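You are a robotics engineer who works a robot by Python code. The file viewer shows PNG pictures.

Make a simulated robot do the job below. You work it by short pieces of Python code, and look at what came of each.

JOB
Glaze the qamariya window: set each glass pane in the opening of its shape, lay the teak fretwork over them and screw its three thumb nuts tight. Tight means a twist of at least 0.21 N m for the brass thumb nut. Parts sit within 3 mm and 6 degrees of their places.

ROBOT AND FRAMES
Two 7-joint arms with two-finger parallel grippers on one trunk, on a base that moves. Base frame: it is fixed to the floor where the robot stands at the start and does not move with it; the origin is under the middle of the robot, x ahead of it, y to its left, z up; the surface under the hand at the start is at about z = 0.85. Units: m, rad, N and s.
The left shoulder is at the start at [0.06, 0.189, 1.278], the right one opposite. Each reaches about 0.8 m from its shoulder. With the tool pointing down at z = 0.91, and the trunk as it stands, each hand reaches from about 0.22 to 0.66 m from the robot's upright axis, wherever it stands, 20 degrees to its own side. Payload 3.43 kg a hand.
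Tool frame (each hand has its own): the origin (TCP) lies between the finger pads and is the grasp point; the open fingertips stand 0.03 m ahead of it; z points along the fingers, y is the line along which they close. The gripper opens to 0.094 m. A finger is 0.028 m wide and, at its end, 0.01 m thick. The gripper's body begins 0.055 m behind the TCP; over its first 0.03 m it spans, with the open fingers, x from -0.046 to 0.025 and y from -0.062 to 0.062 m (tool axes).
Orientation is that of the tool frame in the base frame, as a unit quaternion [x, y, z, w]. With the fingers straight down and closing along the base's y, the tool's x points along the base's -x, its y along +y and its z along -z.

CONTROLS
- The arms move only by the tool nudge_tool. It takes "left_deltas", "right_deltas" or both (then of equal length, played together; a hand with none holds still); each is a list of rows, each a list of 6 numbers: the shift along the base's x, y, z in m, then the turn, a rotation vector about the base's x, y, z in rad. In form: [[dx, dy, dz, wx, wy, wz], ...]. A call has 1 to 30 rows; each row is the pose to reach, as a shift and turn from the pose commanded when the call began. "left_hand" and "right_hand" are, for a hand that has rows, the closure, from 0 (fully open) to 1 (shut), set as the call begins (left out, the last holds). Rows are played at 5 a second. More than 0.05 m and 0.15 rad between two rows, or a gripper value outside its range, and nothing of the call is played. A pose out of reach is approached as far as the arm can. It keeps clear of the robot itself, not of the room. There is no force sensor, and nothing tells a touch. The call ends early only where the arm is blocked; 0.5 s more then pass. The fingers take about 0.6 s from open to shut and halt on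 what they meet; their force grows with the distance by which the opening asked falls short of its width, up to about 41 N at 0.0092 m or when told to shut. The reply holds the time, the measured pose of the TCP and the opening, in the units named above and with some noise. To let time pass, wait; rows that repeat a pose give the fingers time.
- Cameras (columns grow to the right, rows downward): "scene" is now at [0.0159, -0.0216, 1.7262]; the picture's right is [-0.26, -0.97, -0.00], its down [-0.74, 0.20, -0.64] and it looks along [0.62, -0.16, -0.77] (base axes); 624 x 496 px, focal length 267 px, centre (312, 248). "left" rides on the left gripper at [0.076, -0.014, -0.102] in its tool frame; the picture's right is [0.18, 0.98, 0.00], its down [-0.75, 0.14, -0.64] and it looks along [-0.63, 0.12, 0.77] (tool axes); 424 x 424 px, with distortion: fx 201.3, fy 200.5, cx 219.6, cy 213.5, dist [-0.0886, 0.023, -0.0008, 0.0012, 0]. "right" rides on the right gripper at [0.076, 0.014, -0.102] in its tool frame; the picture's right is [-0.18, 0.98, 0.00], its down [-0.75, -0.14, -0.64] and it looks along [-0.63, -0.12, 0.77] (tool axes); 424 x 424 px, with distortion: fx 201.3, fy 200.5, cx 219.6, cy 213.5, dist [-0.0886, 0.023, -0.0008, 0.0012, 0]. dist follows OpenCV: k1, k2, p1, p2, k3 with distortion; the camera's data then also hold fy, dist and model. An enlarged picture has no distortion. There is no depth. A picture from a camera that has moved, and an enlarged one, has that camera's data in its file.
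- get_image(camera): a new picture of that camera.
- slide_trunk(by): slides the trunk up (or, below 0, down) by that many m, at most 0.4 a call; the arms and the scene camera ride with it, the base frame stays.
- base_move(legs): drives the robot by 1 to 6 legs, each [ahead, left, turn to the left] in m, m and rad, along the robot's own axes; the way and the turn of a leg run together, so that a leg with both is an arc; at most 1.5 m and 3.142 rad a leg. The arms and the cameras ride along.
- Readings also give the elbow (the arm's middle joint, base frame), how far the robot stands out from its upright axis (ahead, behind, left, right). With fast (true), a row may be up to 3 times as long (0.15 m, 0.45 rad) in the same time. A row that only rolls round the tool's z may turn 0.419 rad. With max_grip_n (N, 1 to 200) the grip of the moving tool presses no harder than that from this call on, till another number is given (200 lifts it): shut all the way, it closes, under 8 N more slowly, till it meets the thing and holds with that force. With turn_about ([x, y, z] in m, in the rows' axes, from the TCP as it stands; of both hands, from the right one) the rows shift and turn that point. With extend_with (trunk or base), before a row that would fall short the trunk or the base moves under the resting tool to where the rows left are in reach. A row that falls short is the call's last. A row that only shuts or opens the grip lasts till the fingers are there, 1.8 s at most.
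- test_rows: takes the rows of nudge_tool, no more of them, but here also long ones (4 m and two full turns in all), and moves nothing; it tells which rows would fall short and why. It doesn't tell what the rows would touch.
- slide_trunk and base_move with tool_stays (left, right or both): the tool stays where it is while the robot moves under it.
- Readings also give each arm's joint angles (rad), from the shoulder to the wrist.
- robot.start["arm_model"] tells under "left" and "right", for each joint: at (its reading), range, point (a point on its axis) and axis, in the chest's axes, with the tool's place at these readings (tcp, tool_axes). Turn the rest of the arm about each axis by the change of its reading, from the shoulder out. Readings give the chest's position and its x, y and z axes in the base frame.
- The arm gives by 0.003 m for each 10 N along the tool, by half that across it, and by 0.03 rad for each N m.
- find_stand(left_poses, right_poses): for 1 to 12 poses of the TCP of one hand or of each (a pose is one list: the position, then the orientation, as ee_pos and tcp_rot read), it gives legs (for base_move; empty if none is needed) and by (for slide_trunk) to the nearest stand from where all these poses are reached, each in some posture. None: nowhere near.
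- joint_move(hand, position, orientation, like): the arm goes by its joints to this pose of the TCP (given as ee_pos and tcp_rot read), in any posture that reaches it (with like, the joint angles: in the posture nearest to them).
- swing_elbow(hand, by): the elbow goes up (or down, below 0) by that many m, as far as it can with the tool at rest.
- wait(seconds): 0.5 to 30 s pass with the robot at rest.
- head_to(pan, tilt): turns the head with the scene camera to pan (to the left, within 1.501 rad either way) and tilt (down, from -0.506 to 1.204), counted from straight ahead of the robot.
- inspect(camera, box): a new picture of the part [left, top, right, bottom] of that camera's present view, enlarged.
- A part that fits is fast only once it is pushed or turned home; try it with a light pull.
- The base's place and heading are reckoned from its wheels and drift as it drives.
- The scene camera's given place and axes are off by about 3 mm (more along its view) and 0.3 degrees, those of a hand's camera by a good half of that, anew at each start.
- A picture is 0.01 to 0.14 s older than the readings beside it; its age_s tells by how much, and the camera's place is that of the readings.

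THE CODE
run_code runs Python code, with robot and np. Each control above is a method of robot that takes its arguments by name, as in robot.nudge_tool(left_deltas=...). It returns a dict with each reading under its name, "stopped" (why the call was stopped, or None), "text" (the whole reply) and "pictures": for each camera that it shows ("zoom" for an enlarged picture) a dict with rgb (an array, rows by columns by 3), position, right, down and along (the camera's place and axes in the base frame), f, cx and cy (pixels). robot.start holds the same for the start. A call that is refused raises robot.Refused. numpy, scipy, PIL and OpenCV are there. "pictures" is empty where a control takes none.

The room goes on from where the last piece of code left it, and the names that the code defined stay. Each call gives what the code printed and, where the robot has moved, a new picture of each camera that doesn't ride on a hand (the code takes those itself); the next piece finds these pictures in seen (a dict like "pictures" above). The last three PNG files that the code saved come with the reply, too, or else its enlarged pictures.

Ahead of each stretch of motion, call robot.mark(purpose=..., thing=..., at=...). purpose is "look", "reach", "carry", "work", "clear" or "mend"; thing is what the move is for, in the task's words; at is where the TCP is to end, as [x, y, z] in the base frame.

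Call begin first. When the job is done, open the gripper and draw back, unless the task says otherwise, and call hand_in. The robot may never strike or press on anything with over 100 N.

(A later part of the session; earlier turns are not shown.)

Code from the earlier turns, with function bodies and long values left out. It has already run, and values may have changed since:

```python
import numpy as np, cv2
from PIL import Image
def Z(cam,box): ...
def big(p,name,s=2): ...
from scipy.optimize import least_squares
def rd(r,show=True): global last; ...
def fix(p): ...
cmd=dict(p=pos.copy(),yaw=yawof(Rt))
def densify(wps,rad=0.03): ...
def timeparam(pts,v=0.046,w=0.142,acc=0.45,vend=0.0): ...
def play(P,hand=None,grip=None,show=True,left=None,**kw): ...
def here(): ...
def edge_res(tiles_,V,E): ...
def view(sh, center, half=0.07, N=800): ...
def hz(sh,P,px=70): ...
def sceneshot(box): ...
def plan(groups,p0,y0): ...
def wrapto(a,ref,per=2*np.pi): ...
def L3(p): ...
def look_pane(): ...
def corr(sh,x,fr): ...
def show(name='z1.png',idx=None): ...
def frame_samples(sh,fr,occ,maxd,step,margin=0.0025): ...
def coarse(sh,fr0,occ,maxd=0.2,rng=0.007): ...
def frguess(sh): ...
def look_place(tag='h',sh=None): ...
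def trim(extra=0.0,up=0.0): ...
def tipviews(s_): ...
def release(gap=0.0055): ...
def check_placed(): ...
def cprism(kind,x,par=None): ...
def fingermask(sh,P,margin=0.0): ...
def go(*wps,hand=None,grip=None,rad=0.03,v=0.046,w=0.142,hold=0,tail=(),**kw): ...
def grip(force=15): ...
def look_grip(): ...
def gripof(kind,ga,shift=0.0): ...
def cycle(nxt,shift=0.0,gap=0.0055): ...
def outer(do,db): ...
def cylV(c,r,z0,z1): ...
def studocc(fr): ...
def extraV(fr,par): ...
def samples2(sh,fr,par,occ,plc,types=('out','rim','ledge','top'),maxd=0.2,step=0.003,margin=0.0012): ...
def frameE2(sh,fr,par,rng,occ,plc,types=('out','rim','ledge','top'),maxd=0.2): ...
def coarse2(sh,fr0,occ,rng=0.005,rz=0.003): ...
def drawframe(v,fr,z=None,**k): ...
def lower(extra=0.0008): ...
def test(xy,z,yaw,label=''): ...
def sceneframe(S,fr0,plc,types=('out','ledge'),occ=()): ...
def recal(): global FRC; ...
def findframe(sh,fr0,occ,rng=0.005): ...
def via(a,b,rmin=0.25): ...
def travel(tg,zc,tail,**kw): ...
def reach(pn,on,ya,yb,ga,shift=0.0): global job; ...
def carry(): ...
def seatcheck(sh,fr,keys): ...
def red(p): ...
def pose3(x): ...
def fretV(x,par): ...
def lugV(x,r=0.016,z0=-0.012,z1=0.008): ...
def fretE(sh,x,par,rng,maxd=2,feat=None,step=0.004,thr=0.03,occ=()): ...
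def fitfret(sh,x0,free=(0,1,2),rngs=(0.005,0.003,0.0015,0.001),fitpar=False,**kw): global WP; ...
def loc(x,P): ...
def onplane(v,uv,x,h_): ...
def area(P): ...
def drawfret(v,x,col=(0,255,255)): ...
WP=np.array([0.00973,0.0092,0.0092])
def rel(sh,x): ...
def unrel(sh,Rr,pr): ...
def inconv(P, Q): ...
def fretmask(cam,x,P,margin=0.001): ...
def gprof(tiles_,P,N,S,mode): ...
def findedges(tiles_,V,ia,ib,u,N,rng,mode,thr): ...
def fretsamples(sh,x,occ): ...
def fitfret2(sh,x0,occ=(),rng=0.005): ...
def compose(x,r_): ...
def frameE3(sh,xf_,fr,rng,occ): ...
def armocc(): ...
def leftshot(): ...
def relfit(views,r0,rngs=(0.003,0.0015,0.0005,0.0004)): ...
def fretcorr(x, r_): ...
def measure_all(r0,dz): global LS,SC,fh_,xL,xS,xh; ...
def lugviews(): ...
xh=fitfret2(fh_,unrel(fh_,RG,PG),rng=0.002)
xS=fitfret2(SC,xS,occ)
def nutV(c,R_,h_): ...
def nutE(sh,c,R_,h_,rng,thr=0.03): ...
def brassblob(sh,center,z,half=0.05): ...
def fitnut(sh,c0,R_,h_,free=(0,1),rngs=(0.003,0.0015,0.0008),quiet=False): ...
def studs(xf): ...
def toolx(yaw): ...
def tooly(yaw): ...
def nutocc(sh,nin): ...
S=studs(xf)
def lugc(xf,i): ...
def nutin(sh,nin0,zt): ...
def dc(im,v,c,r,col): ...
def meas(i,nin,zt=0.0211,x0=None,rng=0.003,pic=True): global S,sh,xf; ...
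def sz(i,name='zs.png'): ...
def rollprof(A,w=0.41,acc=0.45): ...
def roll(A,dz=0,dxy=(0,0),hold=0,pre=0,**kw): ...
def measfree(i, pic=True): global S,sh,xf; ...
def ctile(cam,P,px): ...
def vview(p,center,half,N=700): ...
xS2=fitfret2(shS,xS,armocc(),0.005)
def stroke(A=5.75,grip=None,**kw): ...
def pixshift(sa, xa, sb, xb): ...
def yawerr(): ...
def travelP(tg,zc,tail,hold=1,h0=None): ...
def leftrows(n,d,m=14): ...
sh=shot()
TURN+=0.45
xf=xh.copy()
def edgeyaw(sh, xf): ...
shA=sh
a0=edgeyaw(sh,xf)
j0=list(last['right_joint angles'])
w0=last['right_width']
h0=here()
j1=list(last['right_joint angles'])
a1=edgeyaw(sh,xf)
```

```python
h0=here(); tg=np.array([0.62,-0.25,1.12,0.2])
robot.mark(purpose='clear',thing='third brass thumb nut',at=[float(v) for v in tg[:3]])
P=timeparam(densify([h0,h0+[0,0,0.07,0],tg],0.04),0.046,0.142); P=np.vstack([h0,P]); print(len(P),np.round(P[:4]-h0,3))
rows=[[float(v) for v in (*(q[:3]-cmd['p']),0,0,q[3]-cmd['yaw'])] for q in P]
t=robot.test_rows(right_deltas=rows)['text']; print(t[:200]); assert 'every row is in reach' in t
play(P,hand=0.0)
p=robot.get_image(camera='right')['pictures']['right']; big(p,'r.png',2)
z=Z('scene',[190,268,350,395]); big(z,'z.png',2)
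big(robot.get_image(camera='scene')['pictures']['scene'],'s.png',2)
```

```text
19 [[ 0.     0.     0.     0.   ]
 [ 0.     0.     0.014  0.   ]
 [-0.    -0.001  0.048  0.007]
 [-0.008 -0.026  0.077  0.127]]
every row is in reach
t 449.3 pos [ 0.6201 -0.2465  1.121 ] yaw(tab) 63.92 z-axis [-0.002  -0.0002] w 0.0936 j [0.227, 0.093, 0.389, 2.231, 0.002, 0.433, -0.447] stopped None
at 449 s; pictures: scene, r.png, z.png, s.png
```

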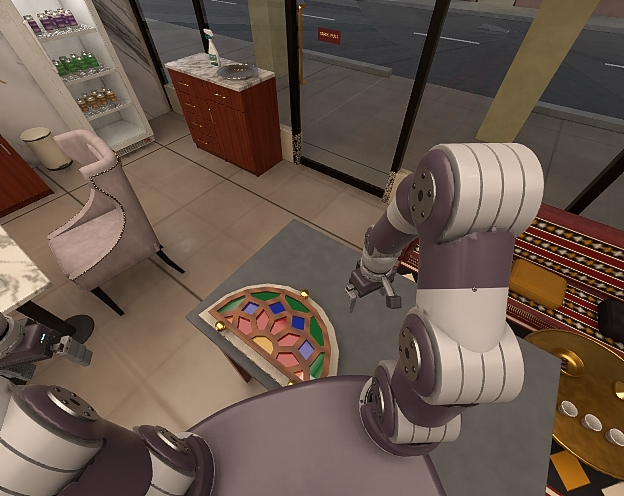

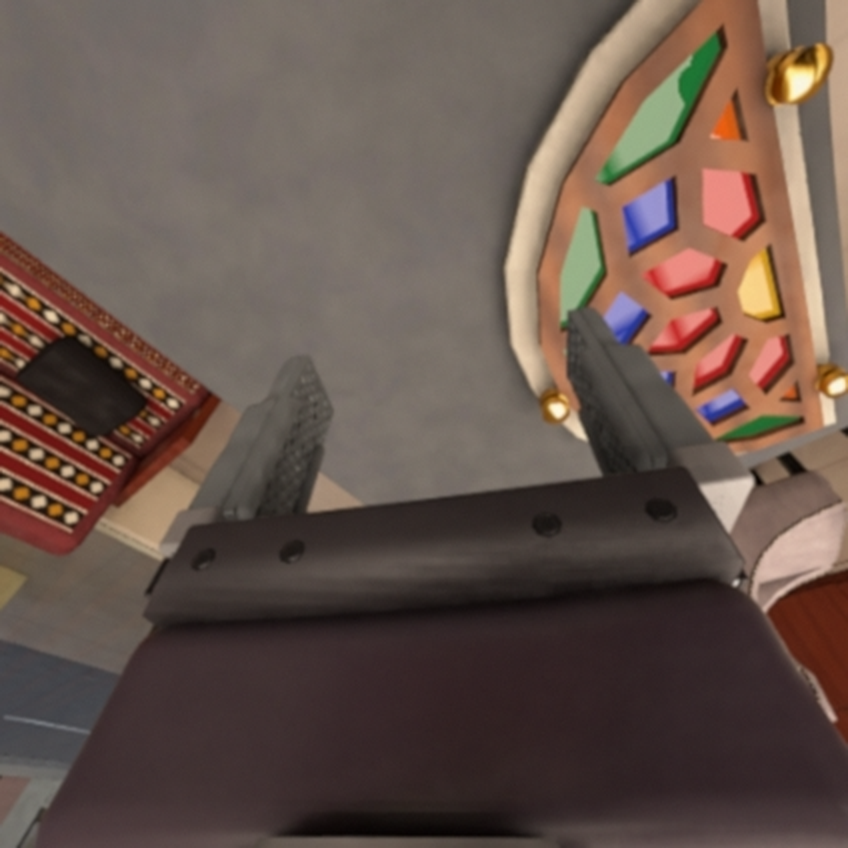

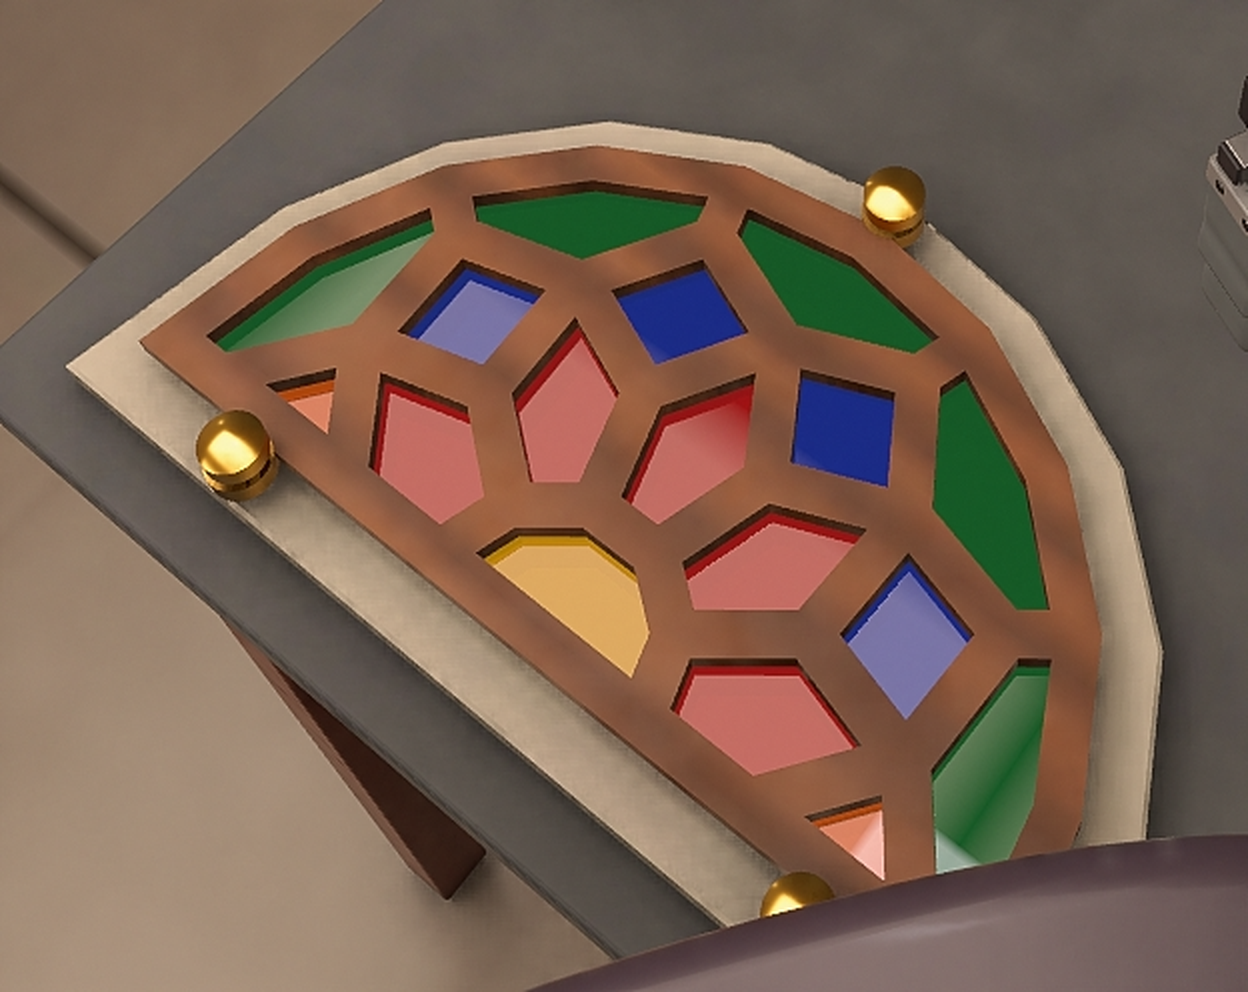

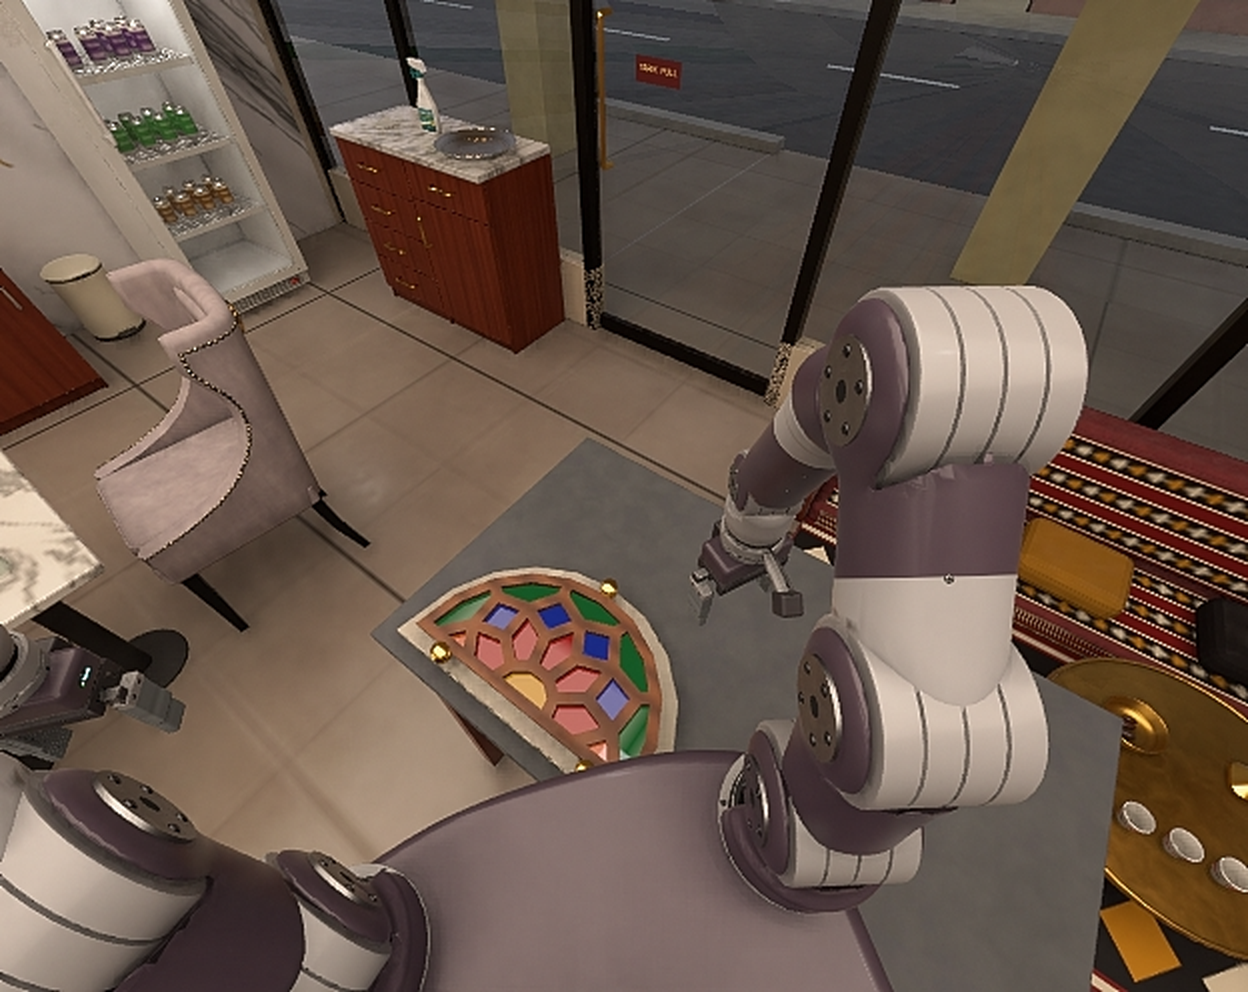

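```python
shS=sceneshot([190,270,345,400]); xSf=fitfret2(shS,xS2,[],0.003); print('against the pose before the nuts (mm, mrad)',np.round((xSf-xS)*1000,2))
F=fix(robot.get_image(camera='right')['pictures']['right']); ims=[]
Sx=studs(xh)
for i in (0,2,1):
    t=hz(dict(full=F),Sx[i],60); v=view(dict(tiles=[t],full=F),Sx[i]-[0,0,0.008],0.035,500); ims.append(v['rgb'][::-1,::-1])
row1=np.hstack(ims); ims=[]
for cam,i,px in (('scene',1,60),('scene',2,60),('left',1,50)):
    t=ctile(cam,Sx[i],px); v=vview(t,Sx[i]-[0,0,0.008],0.035,500); ims.append(v['rgb'] if cam=='scene' else v['rgb'][::-1,::-1])
Image.fromarray(np.vstack([row1,np.hstack(ims)])).save('v.png')
print(last['left_width'],last['right_width'],last['left_ee_pos'],last['right_ee_pos'])
```

```text
fret [342.2 550.3] ang 0.42 z 0.8791 [ 0.0036 -0.0016] 897 / 946 med 0.10 inl 0.98
against the pose before the nuts (mm, mrad) [-0.37  0.68 -1.82 -0.04 -1.02 -0.71]
0.094 0.0936 [0.6238, 0.4325, 1.1687] [0.6201, -0.2465, 1.121]
at 449 s; pictures: v.png
```

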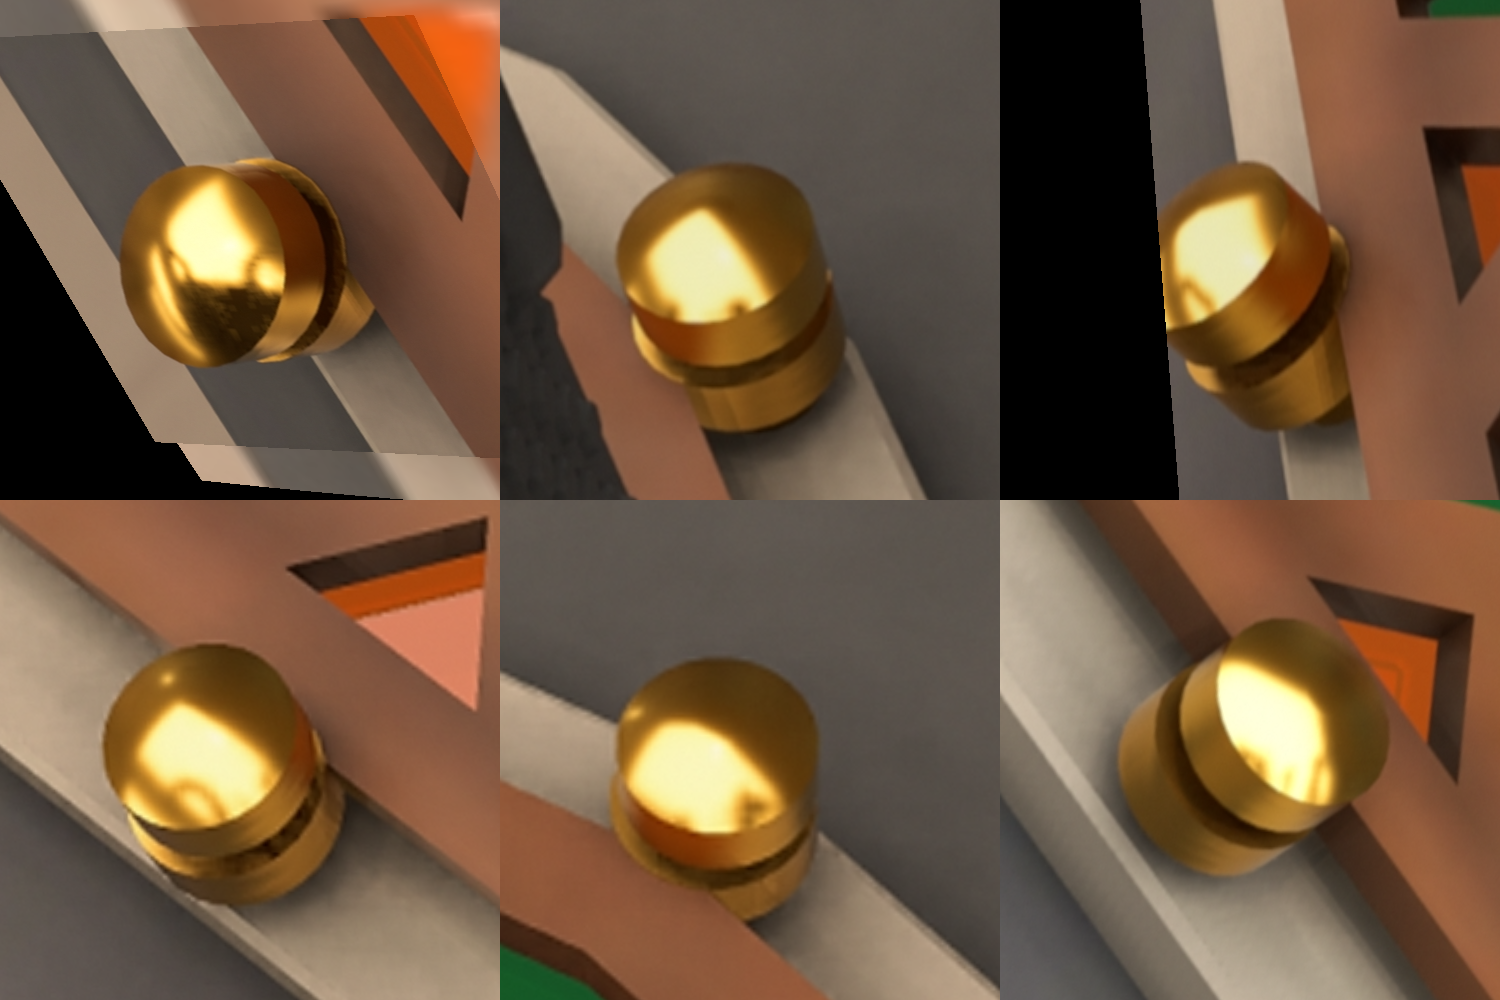

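Request:
hand_in()

```text
Handed in.
```

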